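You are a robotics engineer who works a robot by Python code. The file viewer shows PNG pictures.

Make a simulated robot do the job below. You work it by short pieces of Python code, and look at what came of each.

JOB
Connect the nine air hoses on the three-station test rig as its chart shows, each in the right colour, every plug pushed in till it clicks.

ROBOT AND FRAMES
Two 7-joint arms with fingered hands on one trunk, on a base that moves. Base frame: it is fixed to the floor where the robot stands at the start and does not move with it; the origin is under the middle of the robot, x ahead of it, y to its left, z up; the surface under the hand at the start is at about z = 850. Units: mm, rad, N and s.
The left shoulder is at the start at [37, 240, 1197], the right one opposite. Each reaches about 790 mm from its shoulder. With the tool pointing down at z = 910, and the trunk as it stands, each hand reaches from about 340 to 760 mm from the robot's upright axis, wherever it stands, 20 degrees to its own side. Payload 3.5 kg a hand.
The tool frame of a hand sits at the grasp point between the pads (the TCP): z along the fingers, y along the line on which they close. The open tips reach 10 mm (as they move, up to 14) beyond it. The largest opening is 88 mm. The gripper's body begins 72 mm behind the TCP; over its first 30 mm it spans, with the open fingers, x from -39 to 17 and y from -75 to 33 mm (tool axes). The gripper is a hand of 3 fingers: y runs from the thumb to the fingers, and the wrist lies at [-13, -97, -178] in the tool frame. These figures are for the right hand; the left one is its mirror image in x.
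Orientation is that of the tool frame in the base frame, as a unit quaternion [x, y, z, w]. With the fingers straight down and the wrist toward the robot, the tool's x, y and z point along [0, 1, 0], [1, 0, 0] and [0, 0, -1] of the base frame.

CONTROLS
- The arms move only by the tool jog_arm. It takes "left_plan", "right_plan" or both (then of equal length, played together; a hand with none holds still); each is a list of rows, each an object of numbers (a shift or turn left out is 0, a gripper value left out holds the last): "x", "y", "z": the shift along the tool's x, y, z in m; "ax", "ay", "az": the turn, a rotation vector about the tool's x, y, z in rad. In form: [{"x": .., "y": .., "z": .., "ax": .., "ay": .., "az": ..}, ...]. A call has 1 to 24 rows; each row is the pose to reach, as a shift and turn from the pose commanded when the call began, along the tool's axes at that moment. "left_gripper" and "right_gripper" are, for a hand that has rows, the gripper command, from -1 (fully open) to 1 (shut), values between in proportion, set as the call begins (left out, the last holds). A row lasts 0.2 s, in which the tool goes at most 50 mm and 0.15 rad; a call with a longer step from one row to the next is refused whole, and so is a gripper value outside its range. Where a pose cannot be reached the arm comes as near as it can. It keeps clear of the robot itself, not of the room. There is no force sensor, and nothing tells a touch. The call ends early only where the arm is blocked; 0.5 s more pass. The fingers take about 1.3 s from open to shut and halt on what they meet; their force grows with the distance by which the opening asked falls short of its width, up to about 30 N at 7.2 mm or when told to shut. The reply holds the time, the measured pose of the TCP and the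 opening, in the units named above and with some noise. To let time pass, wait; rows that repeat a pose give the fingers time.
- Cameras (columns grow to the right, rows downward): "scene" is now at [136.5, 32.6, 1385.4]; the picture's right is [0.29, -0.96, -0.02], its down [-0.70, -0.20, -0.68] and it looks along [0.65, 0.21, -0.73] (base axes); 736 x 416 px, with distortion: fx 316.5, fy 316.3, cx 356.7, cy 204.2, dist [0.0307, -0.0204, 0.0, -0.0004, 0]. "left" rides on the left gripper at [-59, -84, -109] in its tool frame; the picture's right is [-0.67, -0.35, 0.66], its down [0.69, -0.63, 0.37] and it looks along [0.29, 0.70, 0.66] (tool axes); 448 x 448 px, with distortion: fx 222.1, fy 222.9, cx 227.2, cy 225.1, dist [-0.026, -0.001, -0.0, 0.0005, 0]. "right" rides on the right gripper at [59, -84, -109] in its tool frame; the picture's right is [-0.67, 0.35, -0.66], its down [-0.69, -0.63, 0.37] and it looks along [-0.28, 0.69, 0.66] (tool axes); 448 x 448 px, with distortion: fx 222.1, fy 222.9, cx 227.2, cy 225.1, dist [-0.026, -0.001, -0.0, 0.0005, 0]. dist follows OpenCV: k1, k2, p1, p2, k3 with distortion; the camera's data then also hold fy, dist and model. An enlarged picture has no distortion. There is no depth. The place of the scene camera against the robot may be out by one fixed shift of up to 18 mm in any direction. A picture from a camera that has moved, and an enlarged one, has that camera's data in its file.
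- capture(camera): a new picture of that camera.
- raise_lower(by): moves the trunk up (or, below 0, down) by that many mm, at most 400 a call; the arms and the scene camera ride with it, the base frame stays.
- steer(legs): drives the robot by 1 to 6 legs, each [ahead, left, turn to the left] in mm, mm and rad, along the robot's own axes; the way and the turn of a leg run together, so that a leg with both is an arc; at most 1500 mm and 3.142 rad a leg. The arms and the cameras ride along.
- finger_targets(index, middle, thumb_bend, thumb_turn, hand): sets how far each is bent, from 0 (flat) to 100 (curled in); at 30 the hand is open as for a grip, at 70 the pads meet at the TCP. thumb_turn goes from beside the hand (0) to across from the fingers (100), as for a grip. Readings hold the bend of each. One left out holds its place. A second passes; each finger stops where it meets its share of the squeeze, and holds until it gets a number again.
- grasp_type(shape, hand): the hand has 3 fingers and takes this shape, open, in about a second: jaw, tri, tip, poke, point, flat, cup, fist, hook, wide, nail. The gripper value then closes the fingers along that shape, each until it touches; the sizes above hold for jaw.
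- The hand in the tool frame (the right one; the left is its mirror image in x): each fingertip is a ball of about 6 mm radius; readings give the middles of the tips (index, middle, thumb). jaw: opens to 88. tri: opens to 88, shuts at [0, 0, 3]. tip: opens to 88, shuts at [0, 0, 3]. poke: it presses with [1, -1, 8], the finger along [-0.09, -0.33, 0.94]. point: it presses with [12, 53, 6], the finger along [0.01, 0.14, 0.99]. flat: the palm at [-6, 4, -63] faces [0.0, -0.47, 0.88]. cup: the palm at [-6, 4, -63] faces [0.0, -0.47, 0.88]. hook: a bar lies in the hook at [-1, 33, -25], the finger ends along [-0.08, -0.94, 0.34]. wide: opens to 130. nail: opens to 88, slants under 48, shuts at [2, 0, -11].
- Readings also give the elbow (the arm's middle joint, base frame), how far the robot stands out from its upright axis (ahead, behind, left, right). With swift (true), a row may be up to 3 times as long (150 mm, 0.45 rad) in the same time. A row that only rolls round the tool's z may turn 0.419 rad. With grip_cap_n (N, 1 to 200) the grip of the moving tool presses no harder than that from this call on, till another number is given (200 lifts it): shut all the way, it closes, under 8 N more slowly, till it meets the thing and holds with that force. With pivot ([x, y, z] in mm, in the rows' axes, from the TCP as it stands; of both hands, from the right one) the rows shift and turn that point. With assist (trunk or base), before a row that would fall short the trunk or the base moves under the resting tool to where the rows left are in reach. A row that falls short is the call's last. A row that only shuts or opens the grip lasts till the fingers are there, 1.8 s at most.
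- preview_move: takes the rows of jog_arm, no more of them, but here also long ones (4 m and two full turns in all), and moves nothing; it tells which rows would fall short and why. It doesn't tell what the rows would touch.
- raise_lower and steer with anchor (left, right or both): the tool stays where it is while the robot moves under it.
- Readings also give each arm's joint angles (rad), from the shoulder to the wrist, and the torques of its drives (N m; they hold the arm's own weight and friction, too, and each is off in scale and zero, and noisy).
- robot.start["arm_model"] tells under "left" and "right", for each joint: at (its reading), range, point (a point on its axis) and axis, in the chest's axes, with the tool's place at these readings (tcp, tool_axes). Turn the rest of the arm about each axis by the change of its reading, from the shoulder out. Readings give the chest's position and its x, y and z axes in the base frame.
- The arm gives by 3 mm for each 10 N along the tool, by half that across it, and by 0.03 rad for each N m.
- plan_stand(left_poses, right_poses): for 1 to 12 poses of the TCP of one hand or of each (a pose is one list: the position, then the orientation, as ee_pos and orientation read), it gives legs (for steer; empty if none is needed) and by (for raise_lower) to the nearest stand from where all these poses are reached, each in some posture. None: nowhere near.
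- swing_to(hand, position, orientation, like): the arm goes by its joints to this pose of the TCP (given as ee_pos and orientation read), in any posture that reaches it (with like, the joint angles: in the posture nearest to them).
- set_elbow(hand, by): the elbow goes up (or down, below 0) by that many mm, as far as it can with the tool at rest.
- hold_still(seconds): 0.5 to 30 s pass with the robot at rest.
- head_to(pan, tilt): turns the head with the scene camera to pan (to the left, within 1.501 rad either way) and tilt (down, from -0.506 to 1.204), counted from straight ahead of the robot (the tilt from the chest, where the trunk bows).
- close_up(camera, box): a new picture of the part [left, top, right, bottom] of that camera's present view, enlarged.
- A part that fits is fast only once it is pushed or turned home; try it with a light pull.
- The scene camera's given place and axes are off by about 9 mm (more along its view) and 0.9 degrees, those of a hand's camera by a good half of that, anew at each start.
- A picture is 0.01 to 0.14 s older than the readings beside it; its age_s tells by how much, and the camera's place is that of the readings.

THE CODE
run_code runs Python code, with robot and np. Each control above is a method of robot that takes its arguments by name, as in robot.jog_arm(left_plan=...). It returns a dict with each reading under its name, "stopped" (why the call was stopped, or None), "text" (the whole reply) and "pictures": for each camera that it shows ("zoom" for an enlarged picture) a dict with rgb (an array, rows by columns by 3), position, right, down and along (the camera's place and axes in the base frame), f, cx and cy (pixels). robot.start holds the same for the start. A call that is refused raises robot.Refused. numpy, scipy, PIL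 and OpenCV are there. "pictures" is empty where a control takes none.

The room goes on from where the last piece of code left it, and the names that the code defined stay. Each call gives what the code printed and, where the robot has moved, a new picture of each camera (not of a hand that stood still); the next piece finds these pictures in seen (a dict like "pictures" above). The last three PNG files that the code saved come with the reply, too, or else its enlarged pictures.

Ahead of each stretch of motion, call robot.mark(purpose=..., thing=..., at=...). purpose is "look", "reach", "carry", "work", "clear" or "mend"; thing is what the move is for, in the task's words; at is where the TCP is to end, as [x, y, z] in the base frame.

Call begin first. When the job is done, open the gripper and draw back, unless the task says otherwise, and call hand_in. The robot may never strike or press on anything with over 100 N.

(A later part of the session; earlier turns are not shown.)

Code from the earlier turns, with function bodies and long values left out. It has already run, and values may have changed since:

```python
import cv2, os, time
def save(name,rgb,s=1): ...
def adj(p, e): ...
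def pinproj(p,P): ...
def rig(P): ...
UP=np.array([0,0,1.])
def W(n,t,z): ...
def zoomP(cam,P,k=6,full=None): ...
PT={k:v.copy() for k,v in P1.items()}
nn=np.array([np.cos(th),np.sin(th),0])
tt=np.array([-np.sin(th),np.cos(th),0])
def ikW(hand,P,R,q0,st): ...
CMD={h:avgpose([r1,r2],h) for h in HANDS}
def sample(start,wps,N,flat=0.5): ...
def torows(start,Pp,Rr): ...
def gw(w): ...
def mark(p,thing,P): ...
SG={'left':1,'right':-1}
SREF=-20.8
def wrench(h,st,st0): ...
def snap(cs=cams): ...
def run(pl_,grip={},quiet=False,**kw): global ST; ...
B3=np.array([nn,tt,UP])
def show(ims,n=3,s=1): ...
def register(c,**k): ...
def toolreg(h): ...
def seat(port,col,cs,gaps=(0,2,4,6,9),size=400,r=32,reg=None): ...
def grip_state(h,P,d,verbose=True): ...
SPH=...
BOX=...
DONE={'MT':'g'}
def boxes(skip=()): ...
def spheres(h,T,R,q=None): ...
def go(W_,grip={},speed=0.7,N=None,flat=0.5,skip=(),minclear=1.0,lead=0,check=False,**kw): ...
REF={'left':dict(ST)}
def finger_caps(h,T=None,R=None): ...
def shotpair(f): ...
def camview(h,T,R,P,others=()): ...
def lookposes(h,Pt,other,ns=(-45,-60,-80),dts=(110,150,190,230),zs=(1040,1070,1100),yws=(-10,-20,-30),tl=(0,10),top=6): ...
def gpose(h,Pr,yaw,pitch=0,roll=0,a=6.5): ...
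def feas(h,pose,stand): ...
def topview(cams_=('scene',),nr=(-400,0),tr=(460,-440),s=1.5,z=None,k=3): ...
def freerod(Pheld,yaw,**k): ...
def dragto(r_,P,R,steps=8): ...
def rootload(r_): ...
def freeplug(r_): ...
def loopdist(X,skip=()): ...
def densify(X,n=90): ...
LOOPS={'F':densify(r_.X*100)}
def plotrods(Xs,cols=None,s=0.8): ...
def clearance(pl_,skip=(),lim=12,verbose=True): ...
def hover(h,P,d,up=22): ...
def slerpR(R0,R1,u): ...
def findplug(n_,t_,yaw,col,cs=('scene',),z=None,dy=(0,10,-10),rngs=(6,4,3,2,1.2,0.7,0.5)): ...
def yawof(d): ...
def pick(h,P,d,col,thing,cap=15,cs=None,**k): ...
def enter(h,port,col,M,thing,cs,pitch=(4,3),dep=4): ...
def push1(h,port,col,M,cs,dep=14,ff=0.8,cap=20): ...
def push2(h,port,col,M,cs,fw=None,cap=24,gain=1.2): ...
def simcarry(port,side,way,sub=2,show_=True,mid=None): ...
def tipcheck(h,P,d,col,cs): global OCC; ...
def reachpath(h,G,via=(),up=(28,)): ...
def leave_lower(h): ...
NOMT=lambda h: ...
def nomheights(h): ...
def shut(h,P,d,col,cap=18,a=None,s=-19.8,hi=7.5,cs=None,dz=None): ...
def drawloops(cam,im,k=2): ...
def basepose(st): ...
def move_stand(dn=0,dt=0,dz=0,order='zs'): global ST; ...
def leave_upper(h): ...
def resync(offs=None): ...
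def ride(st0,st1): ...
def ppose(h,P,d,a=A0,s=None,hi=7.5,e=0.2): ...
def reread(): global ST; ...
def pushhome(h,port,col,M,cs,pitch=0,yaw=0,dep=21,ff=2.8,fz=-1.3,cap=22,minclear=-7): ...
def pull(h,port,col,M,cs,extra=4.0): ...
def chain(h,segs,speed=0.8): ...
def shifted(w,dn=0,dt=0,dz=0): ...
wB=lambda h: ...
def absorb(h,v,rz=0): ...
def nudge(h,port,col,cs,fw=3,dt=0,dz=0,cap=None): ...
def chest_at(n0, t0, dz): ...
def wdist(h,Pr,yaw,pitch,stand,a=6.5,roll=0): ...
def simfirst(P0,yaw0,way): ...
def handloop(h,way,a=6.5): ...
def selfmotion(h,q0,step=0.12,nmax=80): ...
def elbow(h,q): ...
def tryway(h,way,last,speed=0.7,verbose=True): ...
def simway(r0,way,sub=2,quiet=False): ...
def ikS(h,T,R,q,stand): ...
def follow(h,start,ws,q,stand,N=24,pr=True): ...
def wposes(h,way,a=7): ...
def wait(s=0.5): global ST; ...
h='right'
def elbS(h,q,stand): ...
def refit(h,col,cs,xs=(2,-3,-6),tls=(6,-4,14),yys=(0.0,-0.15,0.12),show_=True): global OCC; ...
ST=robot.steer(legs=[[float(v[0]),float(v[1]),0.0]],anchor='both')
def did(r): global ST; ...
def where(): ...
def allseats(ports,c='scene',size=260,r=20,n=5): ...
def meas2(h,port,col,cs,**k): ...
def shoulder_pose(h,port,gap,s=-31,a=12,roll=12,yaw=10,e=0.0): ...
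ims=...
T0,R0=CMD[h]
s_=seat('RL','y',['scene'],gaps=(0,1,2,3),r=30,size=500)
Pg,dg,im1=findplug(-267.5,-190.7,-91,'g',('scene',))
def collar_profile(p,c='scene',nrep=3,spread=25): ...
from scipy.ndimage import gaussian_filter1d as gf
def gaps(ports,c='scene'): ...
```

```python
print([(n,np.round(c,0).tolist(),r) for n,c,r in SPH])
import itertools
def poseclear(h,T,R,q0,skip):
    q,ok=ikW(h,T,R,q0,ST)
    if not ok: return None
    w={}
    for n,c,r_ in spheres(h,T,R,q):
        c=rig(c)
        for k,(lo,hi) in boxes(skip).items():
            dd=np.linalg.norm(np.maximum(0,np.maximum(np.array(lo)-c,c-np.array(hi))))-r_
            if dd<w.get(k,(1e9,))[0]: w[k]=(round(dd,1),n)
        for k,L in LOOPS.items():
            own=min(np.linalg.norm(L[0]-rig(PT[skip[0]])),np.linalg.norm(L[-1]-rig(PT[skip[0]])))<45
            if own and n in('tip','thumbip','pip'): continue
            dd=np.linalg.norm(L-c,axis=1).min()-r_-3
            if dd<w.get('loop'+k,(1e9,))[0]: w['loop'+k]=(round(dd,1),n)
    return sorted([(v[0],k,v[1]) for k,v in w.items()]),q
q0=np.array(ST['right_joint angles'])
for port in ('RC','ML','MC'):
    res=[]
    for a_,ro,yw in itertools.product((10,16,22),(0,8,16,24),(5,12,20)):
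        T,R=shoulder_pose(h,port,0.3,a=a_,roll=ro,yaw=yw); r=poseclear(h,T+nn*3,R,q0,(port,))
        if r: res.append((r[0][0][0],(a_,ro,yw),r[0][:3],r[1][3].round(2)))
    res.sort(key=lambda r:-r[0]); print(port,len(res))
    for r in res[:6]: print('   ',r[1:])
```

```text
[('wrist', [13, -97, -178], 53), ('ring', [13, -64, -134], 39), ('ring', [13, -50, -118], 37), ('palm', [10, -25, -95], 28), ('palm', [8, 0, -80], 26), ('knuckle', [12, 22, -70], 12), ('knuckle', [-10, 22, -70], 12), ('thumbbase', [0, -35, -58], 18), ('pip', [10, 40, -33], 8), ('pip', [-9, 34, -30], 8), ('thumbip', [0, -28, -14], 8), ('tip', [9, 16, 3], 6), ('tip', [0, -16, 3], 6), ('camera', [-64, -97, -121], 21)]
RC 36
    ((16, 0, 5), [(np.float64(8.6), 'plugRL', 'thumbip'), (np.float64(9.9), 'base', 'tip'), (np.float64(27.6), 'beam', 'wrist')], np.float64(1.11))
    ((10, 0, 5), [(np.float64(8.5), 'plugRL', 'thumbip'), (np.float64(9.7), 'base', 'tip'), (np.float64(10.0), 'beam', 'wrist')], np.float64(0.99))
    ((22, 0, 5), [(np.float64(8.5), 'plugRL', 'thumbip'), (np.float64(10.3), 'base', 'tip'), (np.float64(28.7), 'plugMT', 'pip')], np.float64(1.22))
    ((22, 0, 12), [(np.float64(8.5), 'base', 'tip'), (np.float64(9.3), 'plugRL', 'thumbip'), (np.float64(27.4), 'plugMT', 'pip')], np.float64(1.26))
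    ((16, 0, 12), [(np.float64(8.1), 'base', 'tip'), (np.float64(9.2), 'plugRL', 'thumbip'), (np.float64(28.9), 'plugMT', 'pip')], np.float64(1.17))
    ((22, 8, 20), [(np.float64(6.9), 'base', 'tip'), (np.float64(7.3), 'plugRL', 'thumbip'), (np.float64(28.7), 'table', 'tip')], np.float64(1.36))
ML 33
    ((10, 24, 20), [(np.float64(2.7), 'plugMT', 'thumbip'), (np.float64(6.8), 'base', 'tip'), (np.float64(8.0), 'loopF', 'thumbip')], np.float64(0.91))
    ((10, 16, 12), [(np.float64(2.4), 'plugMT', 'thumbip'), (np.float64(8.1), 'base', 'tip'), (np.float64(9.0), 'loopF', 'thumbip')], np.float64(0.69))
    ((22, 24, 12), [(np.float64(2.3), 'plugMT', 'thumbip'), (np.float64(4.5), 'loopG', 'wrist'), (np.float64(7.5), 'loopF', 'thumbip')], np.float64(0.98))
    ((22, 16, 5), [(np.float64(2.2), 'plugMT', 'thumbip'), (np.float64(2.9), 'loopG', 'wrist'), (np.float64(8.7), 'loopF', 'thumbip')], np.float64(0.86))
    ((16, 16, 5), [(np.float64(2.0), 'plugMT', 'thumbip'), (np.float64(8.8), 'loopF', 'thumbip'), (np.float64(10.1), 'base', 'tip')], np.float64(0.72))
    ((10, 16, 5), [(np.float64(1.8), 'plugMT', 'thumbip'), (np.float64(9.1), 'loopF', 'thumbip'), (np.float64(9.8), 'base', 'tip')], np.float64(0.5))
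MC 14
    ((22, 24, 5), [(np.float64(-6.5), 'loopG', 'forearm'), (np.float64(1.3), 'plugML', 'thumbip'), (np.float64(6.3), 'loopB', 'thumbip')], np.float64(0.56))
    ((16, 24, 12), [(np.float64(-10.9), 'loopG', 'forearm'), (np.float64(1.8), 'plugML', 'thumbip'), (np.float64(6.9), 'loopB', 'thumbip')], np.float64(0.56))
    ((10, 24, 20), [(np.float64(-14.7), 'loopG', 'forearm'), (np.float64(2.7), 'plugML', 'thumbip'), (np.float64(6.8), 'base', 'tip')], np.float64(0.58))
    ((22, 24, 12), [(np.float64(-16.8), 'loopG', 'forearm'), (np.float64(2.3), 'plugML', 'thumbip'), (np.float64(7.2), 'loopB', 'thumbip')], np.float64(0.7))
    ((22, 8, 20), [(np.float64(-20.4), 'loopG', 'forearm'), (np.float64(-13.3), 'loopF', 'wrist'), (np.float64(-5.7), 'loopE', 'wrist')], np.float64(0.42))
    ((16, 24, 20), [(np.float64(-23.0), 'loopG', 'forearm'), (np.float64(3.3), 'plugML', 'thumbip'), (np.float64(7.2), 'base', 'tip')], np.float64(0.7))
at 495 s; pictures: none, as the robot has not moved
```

```python
for port in ('ML','MC'):
    res=[]
    for a_,ro,yw in itertools.product((14,20,24,28,32),(18,24,30,36),(0,4,8,14)):
        T,R=shoulder_pose(h,port,0.3,a=a_,roll=ro,yaw=yw); r=poseclear(h,T+nn*3,R,q0,(port,))
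        if r: res.append((min(v[0]+(6 if v[1].startswith('loop') else 0) for v in r[0]),(a_,ro,yw),[(float(v[0]),v[1],v[2]) for v in r[0][:3]],r[1][3].round(2)))
    res.sort(key=lambda r:-r[0]); print(port,len(res))
    for r in res[:10]: print('   ',r[1:])
```

```text
ML 80
    ((28, 36, 14), [(3.2, 'loopD', 'camera'), (3.2, 'plugMT', 'thumbip'), (6.5, 'loopF', 'thumbbase')], np.float64(1.05))
    ((28, 30, 14), [(-0.1, 'loopG', 'wrist'), (3.1, 'plugMT', 'thumbip'), (8.0, 'loopF', 'thumbip')], np.float64(1.06))
    ((32, 36, 14), [(-3.0, 'loopD', 'camera'), (3.8, 'plugMT', 'thumbip'), (4.8, 'loopG', 'wrist')], np.float64(1.07))
    ((24, 36, 14), [(2.8, 'plugMT', 'thumbip'), (7.5, 'loopF', 'thumbbase'), (9.2, 'loopD', 'camera')], np.float64(1.02))
    ((24, 30, 14), [(2.7, 'plugMT', 'thumbip'), (7.6, 'loopF', 'thumbip'), (8.1, 'loopG', 'wrist')], np.float64(1.03))
    ((14, 18, 14), [(2.6, 'plugMT', 'thumbip'), (4.2, 'loopG', 'wrist'), (7.9, 'base', 'tip')], np.float64(0.84))
    ((20, 24, 14), [(2.5, 'plugMT', 'thumbip'), (3.7, 'loopG', 'wrist'), (7.8, 'loopF', 'thumbip')], np.float64(0.98))
    ((24, 18, 8), [(-2.8, 'loopG', 'wrist'), (2.4, 'plugMT', 'thumbip'), (8.4, 'loopF', 'thumbip')], np.float64(0.94))
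    ((32, 36, 8), [(1.1, 'loopD', 'camera'), (2.4, 'plugMT', 'thumbip'), (4.9, 'loopF', 'thumbbase')], np.float64(1.03))
    ((20, 36, 14), [(2.3, 'plugMT', 'thumbip'), (7.2, 'loopF', 'thumbip'), (9.2, 'base', 'tip')], np.float64(0.98))
MC 67
    ((24, 36, 14), [(1.4, 'loopG', 'wrist'), (1.7, 'loopD', 'camera'), (2.8, 'plugML', 'thumbip')], np.float64(0.77))
    ((20, 36, 14), [(2.3, 'plugML', 'thumbip'), (6.6, 'loopB', 'thumbip'), (7.7, 'loopG', 'forearm')], np.float64(0.73))
    ((20, 30, 14), [(-3.7, 'loopG', 'forearm'), (2.2, 'plugML', 'thumbip'), (6.4, 'loopB', 'thumbip')], np.float64(0.73))
    ((28, 36, 8), [(-1.0, 'loopD', 'camera'), (1.2, 'loopF', 'camera'), (2.0, 'plugML', 'thumbip')], np.float64(0.75))
    ((28, 30, 8), [(-1.9, 'loopG', 'forearm'), (1.9, 'plugML', 'thumbip'), (6.3, 'loopB', 'thumbip')], np.float64(0.76))
    ((14, 30, 14), [(1.7, 'plugML', 'thumbip'), (2.9, 'loopG', 'forearm'), (6.3, 'loopB', 'thumbip')], np.float64(0.6))
    ((14, 36, 14), [(1.7, 'plugML', 'thumbip'), (6.4, 'loopB', 'thumbip'), (8.7, 'base', 'tip')], np.float64(0.61))
    ((24, 30, 8), [(1.6, 'plugML', 'thumbip'), (1.9, 'loopG', 'forearm'), (6.1, 'loopB', 'thumbip')], np.float64(0.7))
    ((24, 36, 8), [(1.6, 'plugML', 'thumbip'), (5.3, 'loopD', 'camera'), (6.4, 'loopB', 'thumbip')], np.float64(0.68))
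    ((32, 30, 4), [(1.3, 'loopG', 'forearm'), (1.6, 'plugML', 'thumbip'), (4.9, 'loopD', 'camera')], np.float64(0.76))
at 495 s; pictures: none, as the robot has not moved
```

```python
def tipsrel(h,port,T,R): return np.array([rig(T+t_@R.T)-rig(PT[port]) for t_ in NOMT(h)]).round(1)
fo=np.array([-2.4,0.0,1.0])@B3
Ts,Rs_=shoulder_pose(h,'RC',0.3,a=15,roll=4,yaw=11); print(tipsrel(h,'RC',Ts,Rs_))
T0,R0=CMD[h]; U=T0-nn*9+tt*2.8+UP*2.5
ws=[(U-nn*8+UP*12,R0),(W(-48,-158,917),slerpR(R0,Rs_,0.4)),(Ts-fo-nn*12+UP*27-tt*5,Rs_),(Ts-fo-nn*6+UP*9,Rs_),(Ts-fo,Rs_)]
def go_release(h,U,ws,N,w=22,skip=(),minclear=-8,flat=0.6):
    """unload to U while the fingers open, then follow ws"""
    T0,R0=CMD[h]; Ps,Rs,_=sample((U,R0),ws,N,flat); pl_={h:(np.r_[[(T0+U)/2,U,U],Ps],np.r_[[R0]*3,Rs])}
    c=clearance({h:(Ps,Rs)},skip)
    if c<minclear: raise RuntimeError('too close %.1f'%c)
    tx=robot.preview_move(**{h+'_plan':torows(CMD[h],*pl_[h])})['text']
    if not tx.startswith('every'): raise RuntimeError(tx[:300])
    return run(pl_,{h:gw(w)})
mark('reach','red hose plug in RIGHT CLAMP port (press home again)',Ts)
go_release(h,U,ws,7,skip=('RL','RC'),minclear=0)
Tn,Rn=toolreg(h); print(B3@(Tn-Ts)); _=grip_state(h,PT['RC']+nn*SREF,nn)
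G0=gaps(['RL','MT','ML','MC'])
show([zoomP('scene',PT['RC']-nn*25,k=6)['rgb'][:,160:576]*1.3,cv2.resize(zoomP('right',PT['RC']-nn*25,k=3)['rgb'],(416,416))*1.4],2)
```

```text
[[-31.2  11.1  -0.6]
 [-17.4   8.1   3.8]
 [-30.8 -11.1   0.6]]
   clearance: [(9.0, ('right', 'tip', 'base'), 7), (11.0, ('right', 'pip', 'base'), 7)]
   loops: [(7.6, ('right', 'tip', 'D'), 6), (19.9, ('right', 'thumbip', 'D'), 7)]
right at [ -31.9 -121.4  888.9] off [-5.1  0.4  1.4] [ 0.7 -0.2  0.6] w 24.1 q [ 1.3   0.42 -1.24  1.26  1.5  -0.79 -0.19] elbow [-249. -462. 1102.]
[-2.42  0.55  1.49]
   in tool [-9.1  0.8  7.8] [-0.95  0.18  0.27] | s [-33.2 -18.1 -34.5] side [ 18.7  15.6 -17.2] above [1.8 4.9 3.1] e=3.0 heights [38.3 41.2 38.3]
{'RL': (-0.4, -0.4), 'MT': (0.1, -0.2), 'ML': (0.35, -0.0), 'MC': (0.85, 0.5)}
at 497 s; pictures: scene, right, left, v233.png, v234.png
```

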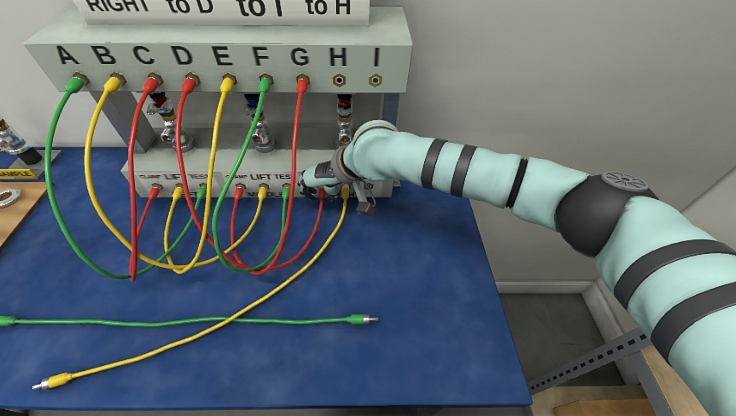

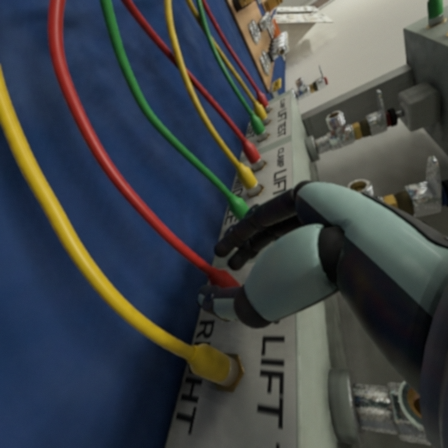

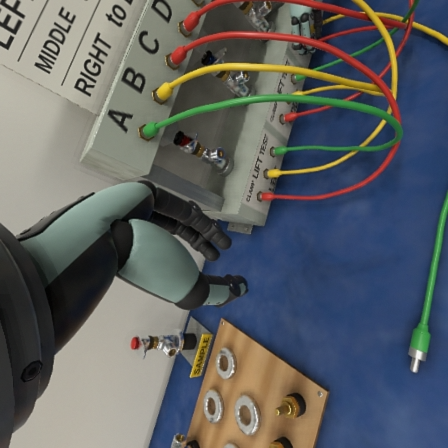

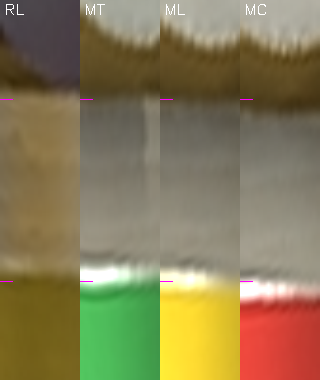

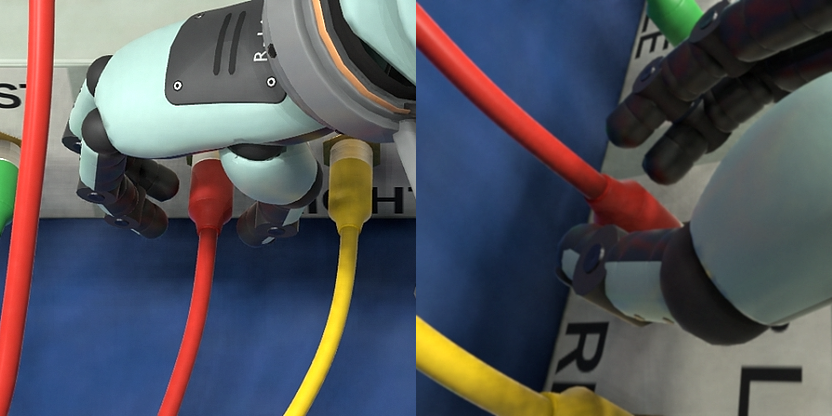

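```python
def repress(h,port,Ts,fw=8.5,cap=22,lat=None,dz=-1.4,name=''):
    T0,R0=CMD[h]; err=toolreg(h)[0]-Ts; err=B3.T@np.clip(B3@err,-5,5); T1=T0-err-UP*0.3; lat=2.4*SG[h] if lat is None else lat
    mark('work',name,Ts+nn*2); REF[h]=dict(ST); push=nn*fw+tt*lat+UP*dz
    pl_={h:(np.array([T1]*5+[T1+push*u for u in (0.35,0.75,1,1)]),np.array([R0]*9))}
    tx=robot.preview_move(**{h+'_plan':torows(CMD[h],*pl_[h])})['text']
    if not tx.startswith('every'): raise RuntimeError(tx[:300])
    run(pl_,{h:1},grip_cap_n=cap)
    print(wrench(h,ST,REF[h]),B3@(toolreg(h)[0]-CMD[h][0])); grip_state(h,PT[port]+nn*SREF,nn)
    return T1
U=repress(h,'RC',Ts,name='red hose plug into RIGHT CLAMP port')
OCC=finger_caps(h); s_=seat('RC','r',['scene'],gaps=(0,1,2),r=30,size=500); OCC=[]; show(s_[3],1)
```

```text
right at [ -27.  -120.9  888. ] off [-11.2   3.9   3.7] [1.  0.1 1. ] w 8.3 q [ 1.3   0.4  -1.23  1.2   1.56 -0.79 -0.28] elbow [-249. -455. 1099.]
(array([-21.06,   2.23,   1.47]), array([ 0.02, -0.15, -0.05])) [-10.83   4.04   2.25]
   in tool [-5.4 -0.3  3.1] [-0.95  0.18  0.26] | s [-30.8 -14.8 -30.9] side [ 8.5 11.9 -8.1] above [-2.7  1.3 -2.1] e=-1.7 heights [33.4 37.6 33.4]
SEAT RC gap 0.23 side [0.16 0.04] yaw,pitch [ 0.2 -0.3] inl [22]
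at 499 s; pictures: scene, right, v235.png
```

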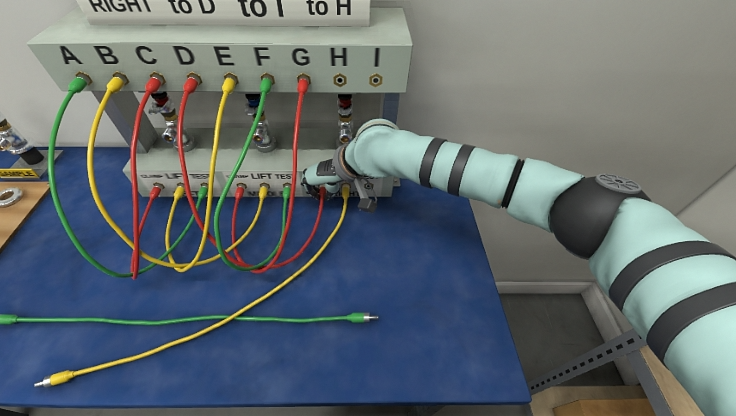

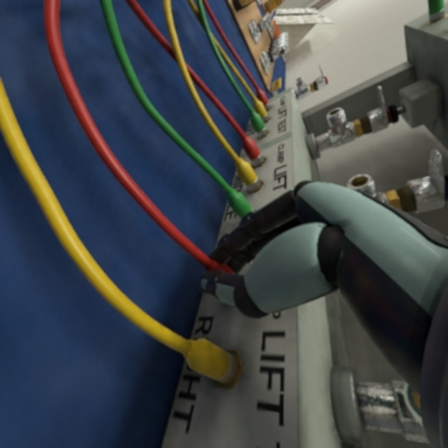

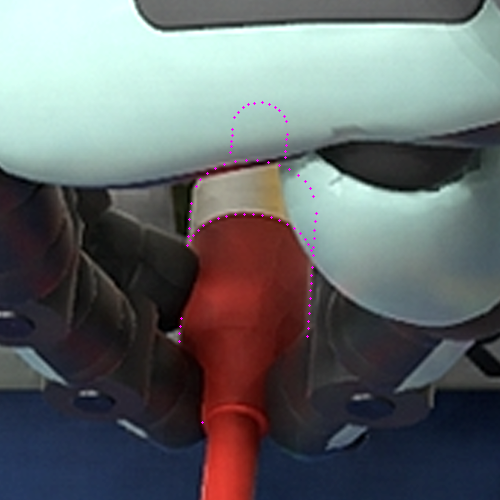

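```python
fo=np.array([-4.8,0.6,2.4])@B3
TsL,RsL=shoulder_pose(h,'ML',0.3,a=20,roll=33,yaw=14); print(tipsrel(h,'ML',TsL,RsL))
T0,R0=CMD[h]
def approach(Ts,Rs_,fo):
    return [(Ts-fo-nn*22+UP*32-tt*4,Rs_),(Ts-fo-nn*16+UP*8,Rs_),(Ts-fo,Rs_)]
ws=[(U-nn*9+UP*14,R0),(W(-50,-108,920),slerpR(R0,RsL,0.4)),(W(-50,-55,922),slerpR(R0,RsL,0.9))]+approach(TsL,RsL,fo)
Ps,Rs,c=sample((U,R0),ws,12,0.6); print(c,clearance({h:(Ps,Rs)},('RC','ML')))
print(robot.preview_move(right_plan=torows(CMD[h],np.r_[[U],Ps],np.r_[[R0],Rs]))['text'][:200])
q=np.array(ST['right_joint angles'])
for T_,R_ in zip(Ps,Rs):
    r=poseclear(h,T_+fo,R_,q,('ML',)); q=r[1]; print(rig(T_+fo).round(0),[(float(v[0]),v[1],v[2]) for v in r[0][:3]],elbow(h,q).round(0))
```

```text
[[-30.8  10.1   4.6]
 [-18.2   3.8   9.3]
 [-31.2 -10.1  -4.6]]
   clearance: [(1.6, ('right', 'thumbip', 'plugMT'), 12), (7.2, ('right', 'tip', 'base'), 12), (8.3, ('right', 'thumbbase', 'plugMT'), 12), (9.5, ('right', 'thumbip', 'plugRL'), 1)]
   loops: [(6.5, ('right', 'thumbip', 'F'), 12), (6.9, ('right', 'tip', 'B'), 11), (7.7, ('right', 'wrist', 'G'), 10), (8.2, ('right', 'tip', 'D'), 1), (9.0, ('right', 'camera', 'G'), 9), (9.2, ('right', 'thumbbase', 'F'), 12)]
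5.39438630121764 1.632102737662148
every row is in reach
right fingertips at the last pose, as now bent (base frame): [[596.0, 250.0, 889.0], [609.0, 255.0, 897.0], [601.0, 236.0, 882.0]]
[ -34. -122.  896.] [(1.6, 'plugRC', 'tip'), (7.8, 'loopD', 'tip'), (11.7, 'plugRL', 'thumbip')] [-247. -458. 1106.]
[ -45. -120.  910.] [(9.5, 'plugRC', 'tip'), (16.9, 'loopD', 'tip'), (24.3, 'plugRL', 'tip')] [-247. -469. 1111.]
[ -51. -115.  918.] [(17.0, 'plugRC', 'tip'), (21.1, 'loopD', 'tip'), (33.2, 'base', 'tip')] [-251. -481. 1105.]
[ -55. -109.  922.] [(21.2, 'plugRC', 'tip'), (22.8, 'loopD', 'tip'), (36.5, 'base', 'tip')] [-256. -488. 1094.]
[ -55. -100.  923.] [(21.4, 'plugRC', 'tip'), (23.5, 'loopD', 'tip'), (36.7, 'base', 'tip')] [-262. -488. 1080.]
[-55. -87. 924.] [(24.3, 'plugRC', 'tip'), (28.4, 'loopD', 'tip'), (36.6, 'plugMT', 'tip')] [-268. -484. 1063.]
[-55. -69. 924.] [(31.6, 'plugMT', 'tip'), (34.4, 'plugRC', 'thumbip'), (35.0, 'loopD', 'thumbip')] [-276. -472. 1044.]
[-55. -43. 924.] [(19.7, 'plugMT', 'tip'), (22.0, 'loopF', 'tip'), (23.3, 'loopG', 'ring')] [-282. -449. 1030.]
[-53. -17. 923.] [(5.4, 'loopG', 'camera'), (20.2, 'plugMT', 'tip'), (25.3, 'loopF', 'thumbip')] [-284. -424. 1025.]
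[-49.  -2. 906.] [(4.0, 'loopG', 'wrist'), (15.4, 'plugMT', 'thumbip'), (15.5, 'loopF', 'thumbip')] [-286. -405. 1024.]
[-38.  -2. 891.] [(5.2, 'plugMT', 'thumbip'), (7.7, 'loopF', 'thumbip'), (15.2, 'loopG', 'wrist')] [-281. -397. 1033.]
[-30.  -2. 888.] [(2.2, 'plugMT', 'thumbip'), (7.1, 'loopF', 'thumbip'), (12.0, 'base', 'tip')] [-276. -392. 1044.]
at 499 s; pictures: scene
```

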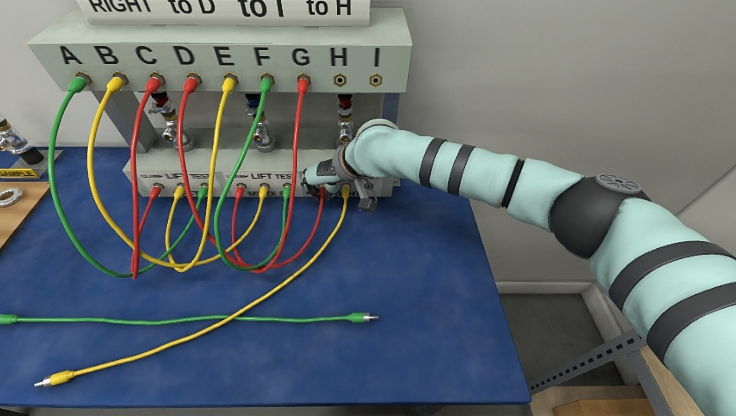

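```python
def approach(Ts,Rs_,fo):
    return [(Ts-fo-nn*15+UP*32-tt*2,Rs_),(Ts-fo-nn*12+UP*8,Rs_),(Ts-fo,Rs_)]
ws=[(U-nn*8+UP*14,R0),(W(-41,-108,920),slerpR(R0,RsL,0.4)),(W(-41,-55,921),slerpR(R0,RsL,0.9))]+approach(TsL,RsL,fo)
mark('reach','yellow hose plug in MIDDLE LIFT port (press home again)',TsL)
go_release(h,U,ws,12,w=21,skip=('RC','ML'),minclear=0)
Tn,Rn=toolreg(h); print(B3@(Tn-TsL)); _=grip_state(h,PT['ML']+nn*SREF,nn)
G0=gaps(['RL','RC'])
show([zoomP('scene',PT['ML']-nn*25,k=6)['rgb'][:,160:576]*1.3,cv2.resize(zoomP('right',PT['ML']-nn*25,k=3)['rgb'],(416,416))*1.4],2)
```

```text
clearance: [(1.6, ('right', 'thumbip', 'plugMT'), 12), (7.2, ('right', 'tip', 'base'), 12), (8.3, ('right', 'thumbbase', 'plugMT'), 12), (9.5, ('right', 'thumbip', 'plugRL'), 1)]
   loops: [(6.5, ('right', 'thumbip', 'F'), 12), (6.5, ('right', 'tip', 'B'), 11), (8.3, ('right', 'tip', 'D'), 1), (8.7, ('right', 'wrist', 'G'), 10), (9.2, ('right', 'thumbbase', 'F'), 12), (12.7, ('right', 'camera', 'G'), 10)]
right at [-29.4  -2.2 889.1] off [-4.2  0.1  3.1] [ 0.6 -0.2  0.6] w 21.1 q [ 1.14  0.16 -1.16  1.06  0.91 -0.17 -0.1 ] elbow [-276. -399. 1038.]
[ 0.08 -0.49  0.92]
   in tool [-5.8  1.   8.5] [-0.87  0.19  0.45] | s [-28.9 -15.8 -32.7] side [ 17.3  13.5 -15.3] above [0.9 7.8 1.1] e=2.2 heights [44.9 49.2 29.4]
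{'RL': (-0.6, 3.5), 'RC': (1.65, -0.15)}
at 503 s; pictures: scene, right, v236.png, v237.png
```

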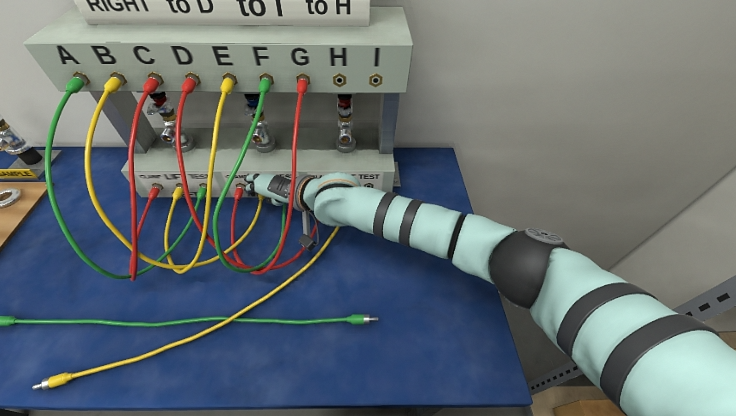

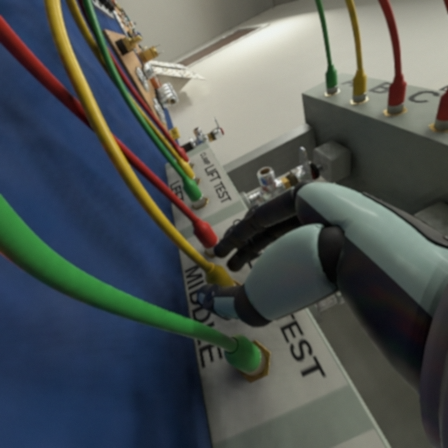

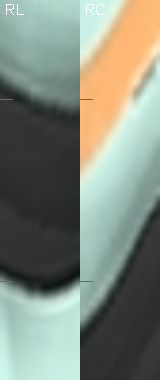

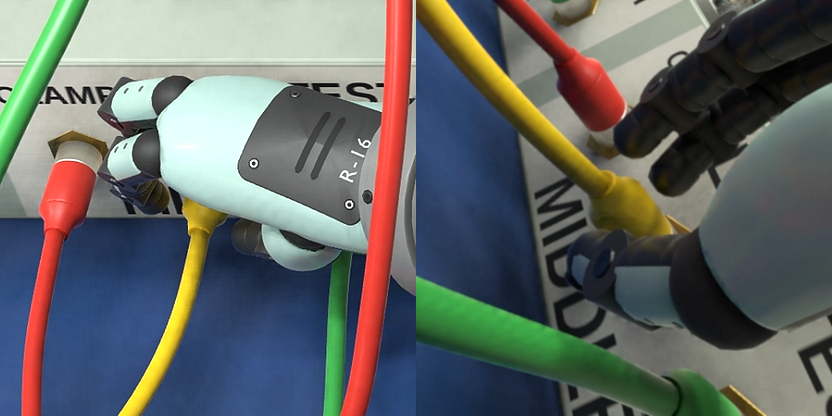

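```python
U=repress(h,'ML',TsL-nn*1.2,fw=9,name='yellow hose plug into MIDDLE LIFT port')
TsC,RsC=shoulder_pose(h,'MC',0.9,s=-32,a=20,roll=35,yaw=14)
T0,R0=CMD[h]; fo=np.array([-5.0,0.3,3.2])@B3
ws=[(U-nn*13+UP*6,R0),(U-nn*16+UP*30+tt*4,R0),(U-nn*13+UP*36+tt*26,RsC)]+approach(TsC,RsC,fo)
Ps,Rs,c=sample((U,R0),ws,8,0.6); print(c,clearance({h:(Ps,Rs)},('MC','ML')))
print(robot.preview_move(right_plan=torows(CMD[h],np.r_[[U],Ps,[Ps[-1]+nn*10]],np.r_[[R0],Rs,[Rs[-1]]]))['text'][:200])
q=np.array(ST['right_joint angles'])
for T_,R_ in zip(Ps,Rs):
    r=poseclear(h,T_+fo,R_,q,('MC',)); q=r[1]; print(rig(T_+fo).round(0),[(float(v[0]),v[1],v[2]) for v in r[0][:3]],elbow(h,q).round(0))
show([cv2.resize(zoomP('right',PT['ML']-nn*25,k=3)['rgb'],(416,416))*1.4],1)
```

```text
right at [-30.3  -1.8 891.1] off [-12.9   2.4   7.7] [ 0.8 -0.1  0.9] w 4.5 q [ 1.19  0.16 -1.23  1.02  0.96 -0.11 -0.11] elbow [-269. -399. 1048.]
(array([-17.57,  -0.  ,   4.89]), array([-0.18, -0.22, -0.59])) [-11.68   1.43   6.29]
   in tool [-4.8  1.2  8.7] [-0.87  0.19  0.45] | s [-31.7 -17.2 -31.4] side [ 8.   8.2 -9.7] above [0.5 7.  0.9] e=1.9 heights [40.1 45.9 31.9]
   clearance: [(2.9, ('right', 'thumbip', 'plugMT'), 1), (8.8, ('right', 'tip', 'base'), 8)]
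   loops: [(-18.0, ('right', 'wrist', 'G'), 5), (3.4, ('right', 'camera', 'G'), 3), (5.0, ('right', 'forearm', 'G'), 6), (5.5, ('right', 'thumbip', 'B'), 7), (5.6, ('right', 'tip', 'B'), 2), (6.7, ('right', 'tip', 'G'), 7)]
2.4494932085888808 -18.00601082284991
every row is in reach
right fingertips at the last pose, as now bent (base frame): [[582.0, 298.0, 890.0], [596.0, 302.0, 896.0], [589.0, 284.0, 881.0]]
[-39.  -2. 890.] [(-0.2, 'plugML', 'tip'), (5.7, 'plugMT', 'thumbip'), (6.2, 'loopB', 'tip')] [-286. -395. 1029.]
[-46.  -1. 905.] [(2.1, 'plugML', 'tip'), (4.4, 'loopG', 'wrist'), (7.6, 'loopB', 'tip')] [-291. -399. 1021.]
[-47.   6. 920.] [(-6.2, 'loopG', 'wrist'), (12.0, 'plugML', 'tip'), (16.9, 'loopB', 'tip')] [-289. -396. 1023.]
[-44.  23. 924.] [(-15.3, 'loopG', 'wrist'), (14.9, 'plugML', 'tip'), (21.1, 'loopB', 'tip')] [-289. -379. 1028.]
[-46.  40. 922.] [(-23.8, 'loopG', 'wrist'), (21.6, 'plugML', 'thumbip'), (23.5, 'loopB', 'thumbip')] [-291. -361. 1031.]
[-45.  46. 907.] [(-16.3, 'loopG', 'wrist'), (12.5, 'loopB', 'thumbip'), (12.6, 'plugML', 'thumbip')] [-293. -352. 1033.]
[-39.  46. 892.] [(-2.7, 'loopG', 'wrist'), (5.4, 'plugML', 'thumbip'), (5.6, 'loopB', 'thumbip')] [-289. -344. 1044.]
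[-32.  46. 888.] [(2.4, 'plugML', 'thumbip'), (4.9, 'loopG', 'wrist'), (6.2, 'loopB', 'thumbip')] [-283. -337. 1058.]
at 505 s; pictures: scene, right, v238.png
```

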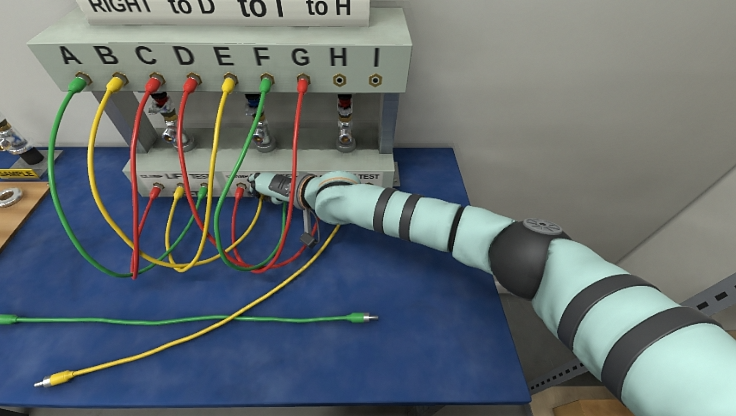

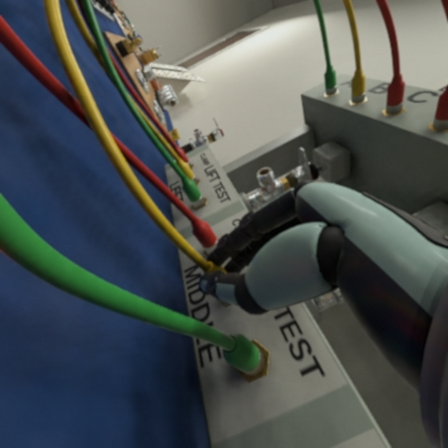

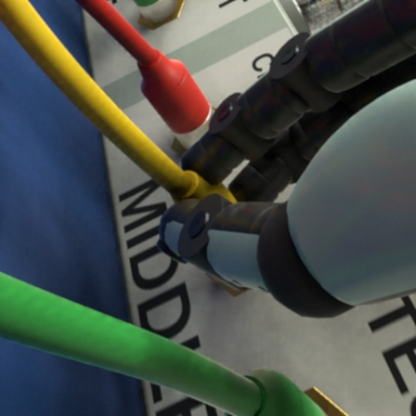

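```python
import inspect, types
h='right'
snap(); 
print(rig(CMD[h][0]), rig(U), 'toolreg',rig(toolreg(h)[0]), 'fo',B3@fo)
TsC,RsC=shoulder_pose(h,'MC',0.9,s=-32,a=20,roll=35,yaw=14)
print('TsC',rig(TsC), tipsrel(h,'MC',TsC,RsC))
print('now tips rel ML',tipsrel(h,'ML',U+fo,CMD[h][1]))
print(SPH); print(BOX)
print({k:(len(v),v[0].round(),v[-1].round()) for k,v in LOOPS.items()})
im=seen['scene']['rgb']
z=robot.close_up(camera='scene',box=[200,100,560,400])
show([z['pictures']['zoom']['rgb']],1)
```

```text
[-17.44  -4.2  883.39] [-26.44  -1.8  884.79] toolreg [-29.12  -2.78 889.68] fo [-5.   0.3  3.2]
TsC [-31.59  46.2  888.36] [[-32.4   9.9   4.9]
 [-19.9   3.5   9.5]
 [-32.8  -9.9  -4.9]]
now tips rel ML [[-32.2  10.3   4.1]
 [-19.7   4.    8.9]
 [-32.7  -9.9  -5. ]]
[('wrist', (13, -97, -178), 53), ('ring', (13, -64, -134), 39), ('ring', (13, -50, -118), 37), ('palm', (10, -25, -95), 28), ('palm', (8, 0, -80), 26), ('knuckle', (12, 22, -70), 12), ('knuckle', (-10, 22, -70), 12), ('thumbbase', (0, -35, -58), 18), ('pip', (10, 40, -33), 8), ('pip', (-9, 34, -30), 8), ('thumbip', (0, -28, -14), 8), ('tip', (9, 16, 3), 6), ('tip', (0, -16, 3), 6), ('camera', (-64, -97, -121), 21)]
{'base': ([0.5, -272, 849], [145, 272, 926]), 'beam': ([0.5, -271, 1100], [145, 271, 1173]), 'chart': ([65, -216, 1172], [80, 216, 1420]), 'table': ([-392, -432, 800], [165, 1500, 849]), 'pillarL': ([58, 244, 925], [90, 273, 1101]), 'pillarR': ([58, -273, 925], [90, -244, 1101]), 'wall': ([170, -2000, 0], [300, 2000, 2500]), 'board': ([-195, 478, 849], [45, 900, 900]), 'sample': ([60, 480, 849], [165, 600, 990]), 'valve0': ([56, 148, 925], [90, 192, 1101]), 'valve1': ([56, -22, 925], [90, 22, 1101]), 'valve2': ([56, -192, 925], [90, -148, 1101]), 'lever0': ([30, 157, 1035], [60, 183, 1047]), 'spout0':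 ([37, 159, 968], [60, 181, 992]), 'lever1': ([30, -13, 1035], [60, 13, 1047]), 'spout1': ([37, -11, 968], [60, 11, 992]), 'lever2': ([30, -183, 1035], [60, -157, 1047]), 'spout2': ([37, -181, 968], [60, -159, 992]), 'shelf': ([-1500, -1300, 0], [-215, -765, 2000])}
{'F': (90, array([-36., -48., 885.]), array([  -0.,  -55., 1120.])), 'D': (90, array([ -36., -122.,  885.]), array([  -0.,   55., 1120.])), 'B': (90, array([-36.,   0., 885.]), array([  -1.,  165., 1120.])), 'G': (90, array([-36.,  48., 885.]), array([  -0., -110., 1120.])), 'A': (90, array([-36., 122., 885.]), array([  -1.,  220., 1120.])), 'C': (90, array([-36., 218., 885.]), array([  -1.,  110., 1120.])), 'E': (90, array([-36., 170., 885.]), array([  -1.,   -0., 1120.]))}
at 505 s; pictures: v239.png
```

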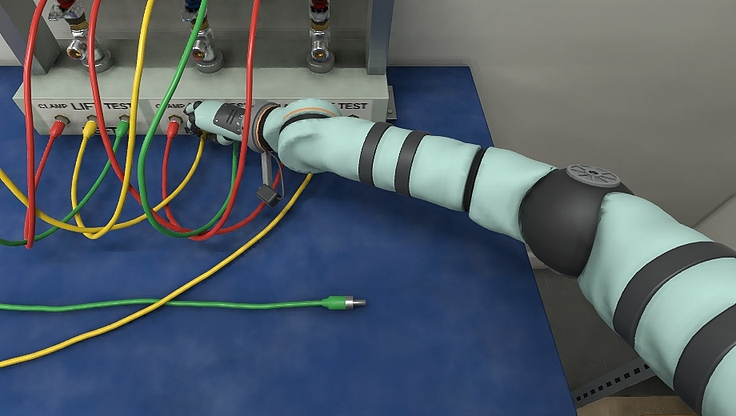

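```python
q0=np.array(ST['right_joint angles'])
print('ML now',poseclear(h,U+fo,CMD[h][1],q0,('ML',))[0][:6])
for a_,r_,y_ in [(20,35,14),(20,33,10),(16,33,14),(14,28,12),(20,40,14),(16,40,10),(12,35,10),(12,25,8)]:
    Ts_,Rs_=shoulder_pose(h,'MC',0.9,s=-32,a=a_,roll=r_,yaw=y_)
    pc=poseclear(h,Ts_,Rs_,q0,('MC',))
    print(a_,r_,y_, None if pc is None else pc[0][:6], tipsrel(h,'MC',Ts_,Rs_)[:,2])
for n,c,r_ in spheres(h,TsC,RsC,ikW(h,TsC,RsC,q0,ST)[0]): print(n,rig(c).round(0),r_)
for k in ('G','F','B','D'): print(k,LOOPS[k][::6].round(0).tolist())
```

```text
ML now [(np.float64(2.5), 'plugMT', 'thumbip'), (np.float64(7.3), 'loopF', 'thumbip'), (np.float64(13.5), 'base', 'tip'), (np.float64(20.5), 'loopG', 'wrist'), (np.float64(21.3), 'loopD', 'camera'), (np.float64(21.9), 'table', 'tip')]
20 35 14 [(np.float64(2.4), 'plugML', 'thumbip'), (np.float64(4.9), 'loopG', 'wrist'), (np.float64(6.2), 'loopB', 'thumbip'), (np.float64(9.0), 'loopD', 'camera'), (np.float64(13.5), 'loopF', 'camera'), (np.float64(13.8), 'base', 'tip')] [ 4.9  9.5 -4.9]
20 33 10 [(np.float64(1.5), 'plugML', 'thumbip'), (np.float64(5.4), 'loopB', 'thumbip'), (np.float64(5.7), 'loopG', 'forearm'), (np.float64(14.3), 'base', 'tip'), (np.float64(16.0), 'loopD', 'camera'), (np.float64(20.6), 'loopF', 'camera')] [ 4.6  9.3 -4.6]
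16 33 14 [(np.float64(1.9), 'plugML', 'thumbip'), (np.float64(3.9), 'loopG', 'forearm'), (np.float64(5.6), 'loopB', 'thumbip'), (np.float64(13.3), 'base', 'tip'), (np.float64(21.1), 'loopD', 'camera'), (np.float64(22.2), 'table', 'tip')] [ 4.7  8.6 -4.7]
14 28 12 [(np.float64(-8.1), 'loopG', 'forearm'), (np.float64(1.4), 'plugML', 'thumbip'), (np.float64(5.5), 'loopB', 'thumbip'), (np.float64(13.3), 'base', 'tip'), (np.float64(23.3), 'table', 'tip'), (np.float64(29.2), 'plugMT', 'thumbbase')] [ 3.9  7.6 -3.9]
20 40 14 [(np.float64(-1.2), 'loopD', 'camera'), (np.float64(2.7), 'plugML', 'thumbip'), (np.float64(3.0), 'loopF', 'camera'), (np.float64(6.1), 'loopB', 'thumbbase'), (np.float64(12.3), 'loopG', 'wrist'), (np.float64(14.0), 'base', 'tip')] [ 5.7 10.  -5.7]
16 40 10 [(np.float64(1.5), 'plugML', 'thumbip'), (np.float64(6.0), 'loopB', 'thumbip'), (np.float64(6.7), 'loopD', 'camera'), (np.float64(14.2), 'base', 'tip'), (np.float64(14.3), 'loopF', 'camera'), (np.float64(17.6), 'plugMT', 'thumbbase')] [ 5.8  9.4 -5.8]
12 35 10 [(np.float64(1.0), 'plugML', 'thumbip'), (np.float64(5.2), 'loopB', 'thumbip'), (np.float64(13.8), 'base', 'tip'), (np.float64(14.8), 'loopG', 'forearm'), (np.float64(20.0), 'plugMT', 'thumbbase'), (np.float64(21.6), 'table', 'tip')] [ 5.2  8.2 -5.2]
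12 25 8 [(np.float64(-6.6), 'loopG', 'forearm'), (np.float64(1.0), 'plugML', 'thumbip'), (np.float64(6.0), 'loopB', 'thumbip'), (np.float64(13.9), 'base', 'tip'), (np.float64(23.9), 'table', 'tip'), (np.float64(29.8), 'plugMT', 'thumbbase')] [ 3.4  6.8 -3.4]
wrist [-122. -115.  973.] 53
ring [-95. -69. 958.] 39
ring [-85. -51. 954.] 37
palm [-72. -20. 950.] 28
palm [-62.   8. 952.] 26
knuckle [-49.  28. 958.] 12
knuckle [-68.  37. 952.] 12
thumbbase [-65.  -7. 913.] 18
pip [-30.  59. 940.] 8
pip [-46.  64. 928.] 8
thumbip [-44.  18. 883.] 8
tip [-19.  56. 898.] 6
tip [-33.  35. 877.] 6
camera [-162.  -57.  908.] 21
forearm [-154. -159.  990.] 46
forearm [-186. -204. 1007.] 46
forearm [-218. -248. 1024.] 46
forearm [-251. -292. 1041.] 46
elbow [-283. -337. 1058.] 58
G [[-36.0, 48.0, 885.0], [-75.0, 46.0, 881.0], [-112.0, 37.0, 874.0], [-147.0, 19.0, 871.0], [-175.0, -6.0, 875.0], [-194.0, -37.0, 891.0], [-202.0, -66.0, 915.0], [-198.0, -88.0, 947.0], [-186.0, -103.0, 981.0], [-168.0, -111.0, 1014.0], [-146.0, -113.0, 1047.0], [-121.0, -113.0, 1076.0], [-90.0, -112.0, 1101.0], [-55.0, -111.0, 1116.0], [-25.0, -110.0, 1120.0]]
F [[-36.0, -48.0, 885.0], [-75.0, -50.0, 880.0], [-113.0, -52.0, 873.0], [-152.0, -50.0, 871.0], [-189.0, -42.0, 879.0], [-216.0, -29.0, 903.0], [-229.0, -17.0, 937.0], [-224.0, -11.0, 975.0], [-207.0, -12.0, 1010.0], [-184.0, -19.0, 1041.0], [-156.0, -28.0, 1066.0], [-125.0, -39.0, 1088.0], [-92.0, -48.0, 1106.0], [-55.0, -53.0, 1117.0], [-25.0, -54.0, 1120.0]]
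B [[-36.0, 0.0, 885.0], [-74.0, 6.0, 882.0], [-111.0, 20.0, 879.0], [-145.0, 39.0, 881.0], [-176.0, 61.0, 889.0], [-200.0, 84.0, 910.0], [-214.0, 105.0, 939.0], [-215.0, 123.0, 973.0], [-205.0, 138.0, 1007.0], [-185.0, 148.0, 1039.0], [-159.0, 156.0, 1067.0], [-128.0, 161.0, 1090.0], [-93.0, 164.0, 1108.0], [-55.0, 165.0, 1118.0], [-25.0, 165.0, 1120.0]]
D [[-36.0, -122.0, 885.0], [-75.0, -119.0, 881.0], [-112.0, -109.0, 875.0], [-145.0, -90.0, 872.0], [-173.0, -63.0, 877.0], [-191.0, -32.0, 892.0], [-198.0, -2.0, 915.0], [-194.0, 22.0, 946.0], [-183.0, 39.0, 979.0], [-166.0, 48.0, 1013.0], [-145.0, 53.0, 1045.0], [-120.0, 55.0, 1075.0], [-90.0, 55.0, 1100.0], [-55.0, 55.0, 1116.0], [-25.0, 55.0, 1120.0]]
at 505 s; pictures: none, as the robot has not moved
```

```python
from scipy.optimize import minimize
def plugpts(p):
    c=rig(PT[p]); s=np.linspace(0,-36,19); r=np.interp(-s,[0,27,30,36],[7.5,7.5,4.9,3.9]); return np.c_[s,np.full_like(s,c[1]),np.full_like(s,c[2])],r
def obst():
    P=[];Rr=[];nm=[]
    for p in DONE:
        a,b=plugpts(p); P.append(a); Rr.append(b); nm+=['plug'+p]*len(a)
    for k,L in LOOPS.items(): P.append(L); Rr.append(np.full(len(L),3.)); nm+=['loop'+k]*len(L)
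    return np.vstack(P),np.concatenate(Rr),nm
def pathclear(h,start,ws,N=14,OB=None,detail=False,extra=None):
    OP,OR,ON=OB or obst(); Ps,Rs,c=sample(start,ws,N,1.0); q=np.array(ST[h+'_joint angles']); res=[]
    for i,(T,R) in enumerate(zip(Ps,Rs)):
        q,ok=ikW(h,T,R,q,ST)
        if not ok: res.append((-50,i,'ik','')); continue
        sp=spheres(h,T,R,q); C=rig(np.array([s[1] for s in sp])); r_=np.array([s[2] for s in sp])
        D=np.linalg.norm(C[:,None]-OP[None],axis=2)-r_[:,None]-OR[None]
        for j in range(len(sp)): k=D[j].argmin(); res.append((D[j,k],i,sp[j][0],ON[k]))
        for b in ('base','table','beam'):
            lo,hi=BOX[b]; dd=np.linalg.norm(np.maximum(0,np.maximum(np.array(lo)-C,C-np.array(hi))),axis=1)-r_; j=dd.argmin(); res.append((dd[j],i,sp[j][0],b))
    if detail:
        w={}
        for d_,i,a,b in res:
            if d_<w.get((a,b),(1e9,))[0]: w[a,b]=(round(float(d_),1),i)
        return sorted([(v[0],k,v[1]) for k,v in w.items()])[:8]
    d_=np.array([r[0] for r in res]); return np.sum(np.maximum(0,7-d_)**2)/N+0.15*c
OB=obst()
def mk(x):
    out=[]
    for (port,v) in (('ML',x[:6]),('MC',x[6:])):
        T,R=shoulder_pose(h,port,0.9,s=-32,a=v[3],roll=v[4],yaw=v[5]); out.append((T+nn*v[0]+tt*v[1]+UP*v[2],R))
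    return out
TsC,RsC=shoulder_pose(h,'MC',0.9,s=-32,a=20,roll=35,yaw=14)
st0=(U+fo,CMD[h][1])
x0=np.array([-4,3,24,14,33,14, -4,0,24,14,35,14.])
import time; t0=time.time()
f=lambda x:pathclear(h,st0,mk(x)+[(TsC,RsC)],16,OB)
print(f(x0),pathclear(h,st0,mk(x0)+[(TsC,RsC)],24,OB,True),time.time()-t0)
best=(f(x0),x0); rng=np.random.default_rng(0); sg=3.
while time.time()-t0<50:
    x=best[1]+rng.normal(size=12)*sg*(rng.random(12)<0.4); v=f(x)
    if v<best[0]: best=(v,x)
xb=best[1]; print(best[0],xb.round(1)); print(pathclear(h,st0,mk(xb)+[(TsC,RsC)],24,OB,True))
```

```text
14.721201015123418 [(1.9, ('tip', 'plugMC'), 23), (2.1, ('tip', 'plugML'), 1), (2.5, ('wrist', 'loopG'), 15), (6.2, ('thumbip', 'loopB'), 23), (6.4, ('forearm', 'loopG'), 23), (7.5, ('thumbip', 'loopF'), 0), (9.0, ('camera', 'loopD'), 23), (10.2, ('thumbbase', 'loopB'), 23)] 0.10938715934753418
4.144169120116682 [ -6.6  -9.6  39.5  26.1  35.6  12.1 -26.1 -18.2  45.7  12.9  39.5   6.1]
[(1.9, ('tip', 'plugMC'), 23), (4.9, ('tip', 'plugML'), 0), (4.9, ('wrist', 'loopG'), 23), (5.1, ('thumbip', 'loopB'), 22), (6.3, ('thumbip', 'loopF'), 0), (6.4, ('forearm', 'loopG'), 23), (7.6, ('camera', 'loopG'), 7), (9.0, ('camera', 'loopD'), 23)]
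at 505 s; pictures: none, as the robot has not moved
```

```python
x0=np.array([-6,-4,27,16,33,14, -6,-5,27,14,36,12.])
f=lambda x:pathclear(h,st0,mk(x)+[(TsC,RsC)],20,OB)+0.004*np.sum((x-x0)**2)
best=(f(x0),x0); t0=time.time()
while time.time()-t0<40:
    x=best[1]+rng.normal(size=12)*2*(rng.random(12)<0.4); v=f(x)
    if v<best[0]: best=(v,x)
xb=best[1]; print(best[0],xb.round(1)); print(pathclear(h,st0,mk(xb)+[(TsC,RsC)],30,OB,True))
Ps,Rs,c=sample(st0,mk(xb)+[(TsC,RsC)],12,0.6)
for T,R in zip(Ps,Rs): print(rig(T).round(0), [rig(T+R@np.array(c_)).round(0) for c_ in ((9,16,3),(0,-16,3))])
print(c)
```

```text
5.974032463525275 [ -6.3  -6.6  27.5  15.5  30.7  12.6 -12.5  -7.2  28.1  13.   34.9  10. ]
[(1.9, ('tip', 'plugMC'), 29), (4.2, ('tip', 'plugML'), 0), (4.9, ('wrist', 'loopG'), 29), (5.8, ('thumbip', 'loopB'), 27), (5.8, ('thumbip', 'loopF'), 0), (6.4, ('forearm', 'loopG'), 29), (9.0, ('camera', 'loopD'), 29), (10.2, ('thumbbase', 'loopB'), 29)]
[-32.  -3. 892.] [array([-35.,  15., 896.]), array([-34., -15., 881.])]
[-34.  -6. 902.] [array([-37.,  12., 906.]), array([-36., -18., 891.])]
[-36.  -8. 914.] [array([-40.,  10., 918.]), array([-38., -20., 903.])]
[-39.  -2. 916.] [array([-44.,  15., 920.]), array([-41., -14., 905.])]
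[-41.  12. 916.] [array([-46.,  29., 921.]), array([-43.,  -0., 905.])]
[-43.  26. 916.] [array([-48.,  43., 921.]), array([-44.,  14., 905.])]
[-43.  40. 916.] [array([-49.,  57., 921.]), array([-45.,  28., 905.])]
[-41.  44. 909.] [array([-45.,  61., 914.]), array([-42.,  33., 897.])]
[-38.  45. 902.] [array([-42.,  63., 907.]), array([-39.,  34., 890.])]
[-35.  46. 895.] [array([-39.,  64., 900.]), array([-36.,  35., 884.])]
[-33.  46. 890.] [array([-36.,  64., 895.]), array([-34.,  35., 879.])]
[-32.  46. 888.] [array([-35.,  64., 893.]), array([-33.,  35., 877.])]
2.870816876477112
at 505 s; pictures: none, as the robot has not moved
```

```python
ws=[(T-fo,R) for T,R in mk(xb)+[(TsC,RsC)]]
mark('reach','red plug in station M CLAMP port',TsC)
go_release(h,U,ws,9,w=21,skip=('ML','MC'),minclear=-12)
T_,R_=toolreg(h); print('tcp err',B3@(T_-TsC), tipsrel(h,'MC',T_,R_))
print(grip_state(h,PT['MC']+nn*(SREF-0.5),nn))
show([zoomP('scene',PT['MC']-nn*25,k=6)['rgb'],zoomP('right',PT['MC']-nn*25,k=3)['rgb']],2)
```

```text
clearance: [(-0.9, ('right', 'thumbip', 'plugMT'), 1), (8.8, ('right', 'tip', 'base'), 9)]
   loops: [(4.3, ('right', 'thumbip', 'F'), 1), (5.3, ('right', 'tip', 'G'), 7), (5.8, ('right', 'thumbip', 'B'), 8), (6.0, ('right', 'forearm', 'G'), 9), (7.0, ('right', 'thumbbase', 'B'), 9), (8.7, ('right', 'tip', 'B'), 4)]
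right at [-31.9  46.7 889.6] off [-5.3  0.8  4.4] [0.6 0.2 0.5] w 20.1 q [ 1.21 -0.01 -1.19  0.83  1.11 -0.07 -0.32] elbow [-281. -346. 1048.]
tcp err [0.59 1.34 0.52] [[-31.9  11.3   5.5]
 [-19.3   4.9  10.1]
 [-32.2  -8.5  -4.5]]
   in tool [-7.1 -0.1  7.7] [-0.87  0.19  0.46] | s [-30.6 -16.8 -32.6] side [ 18.8  15.5 -14.4] above [0.5 6.2 0. ] e=1.3 heights [45.7 49.  28.5]
(array([[-30.61,  18.76,   0.47],
       [-16.76,  15.47,   6.22],
       [-32.59, -14.39,   0.01]]), array([-0.37,  0.78,  0.51]), array([ 0.22, -0.46,  0.86]))
at 508 s; pictures: scene, right, v240.png
```

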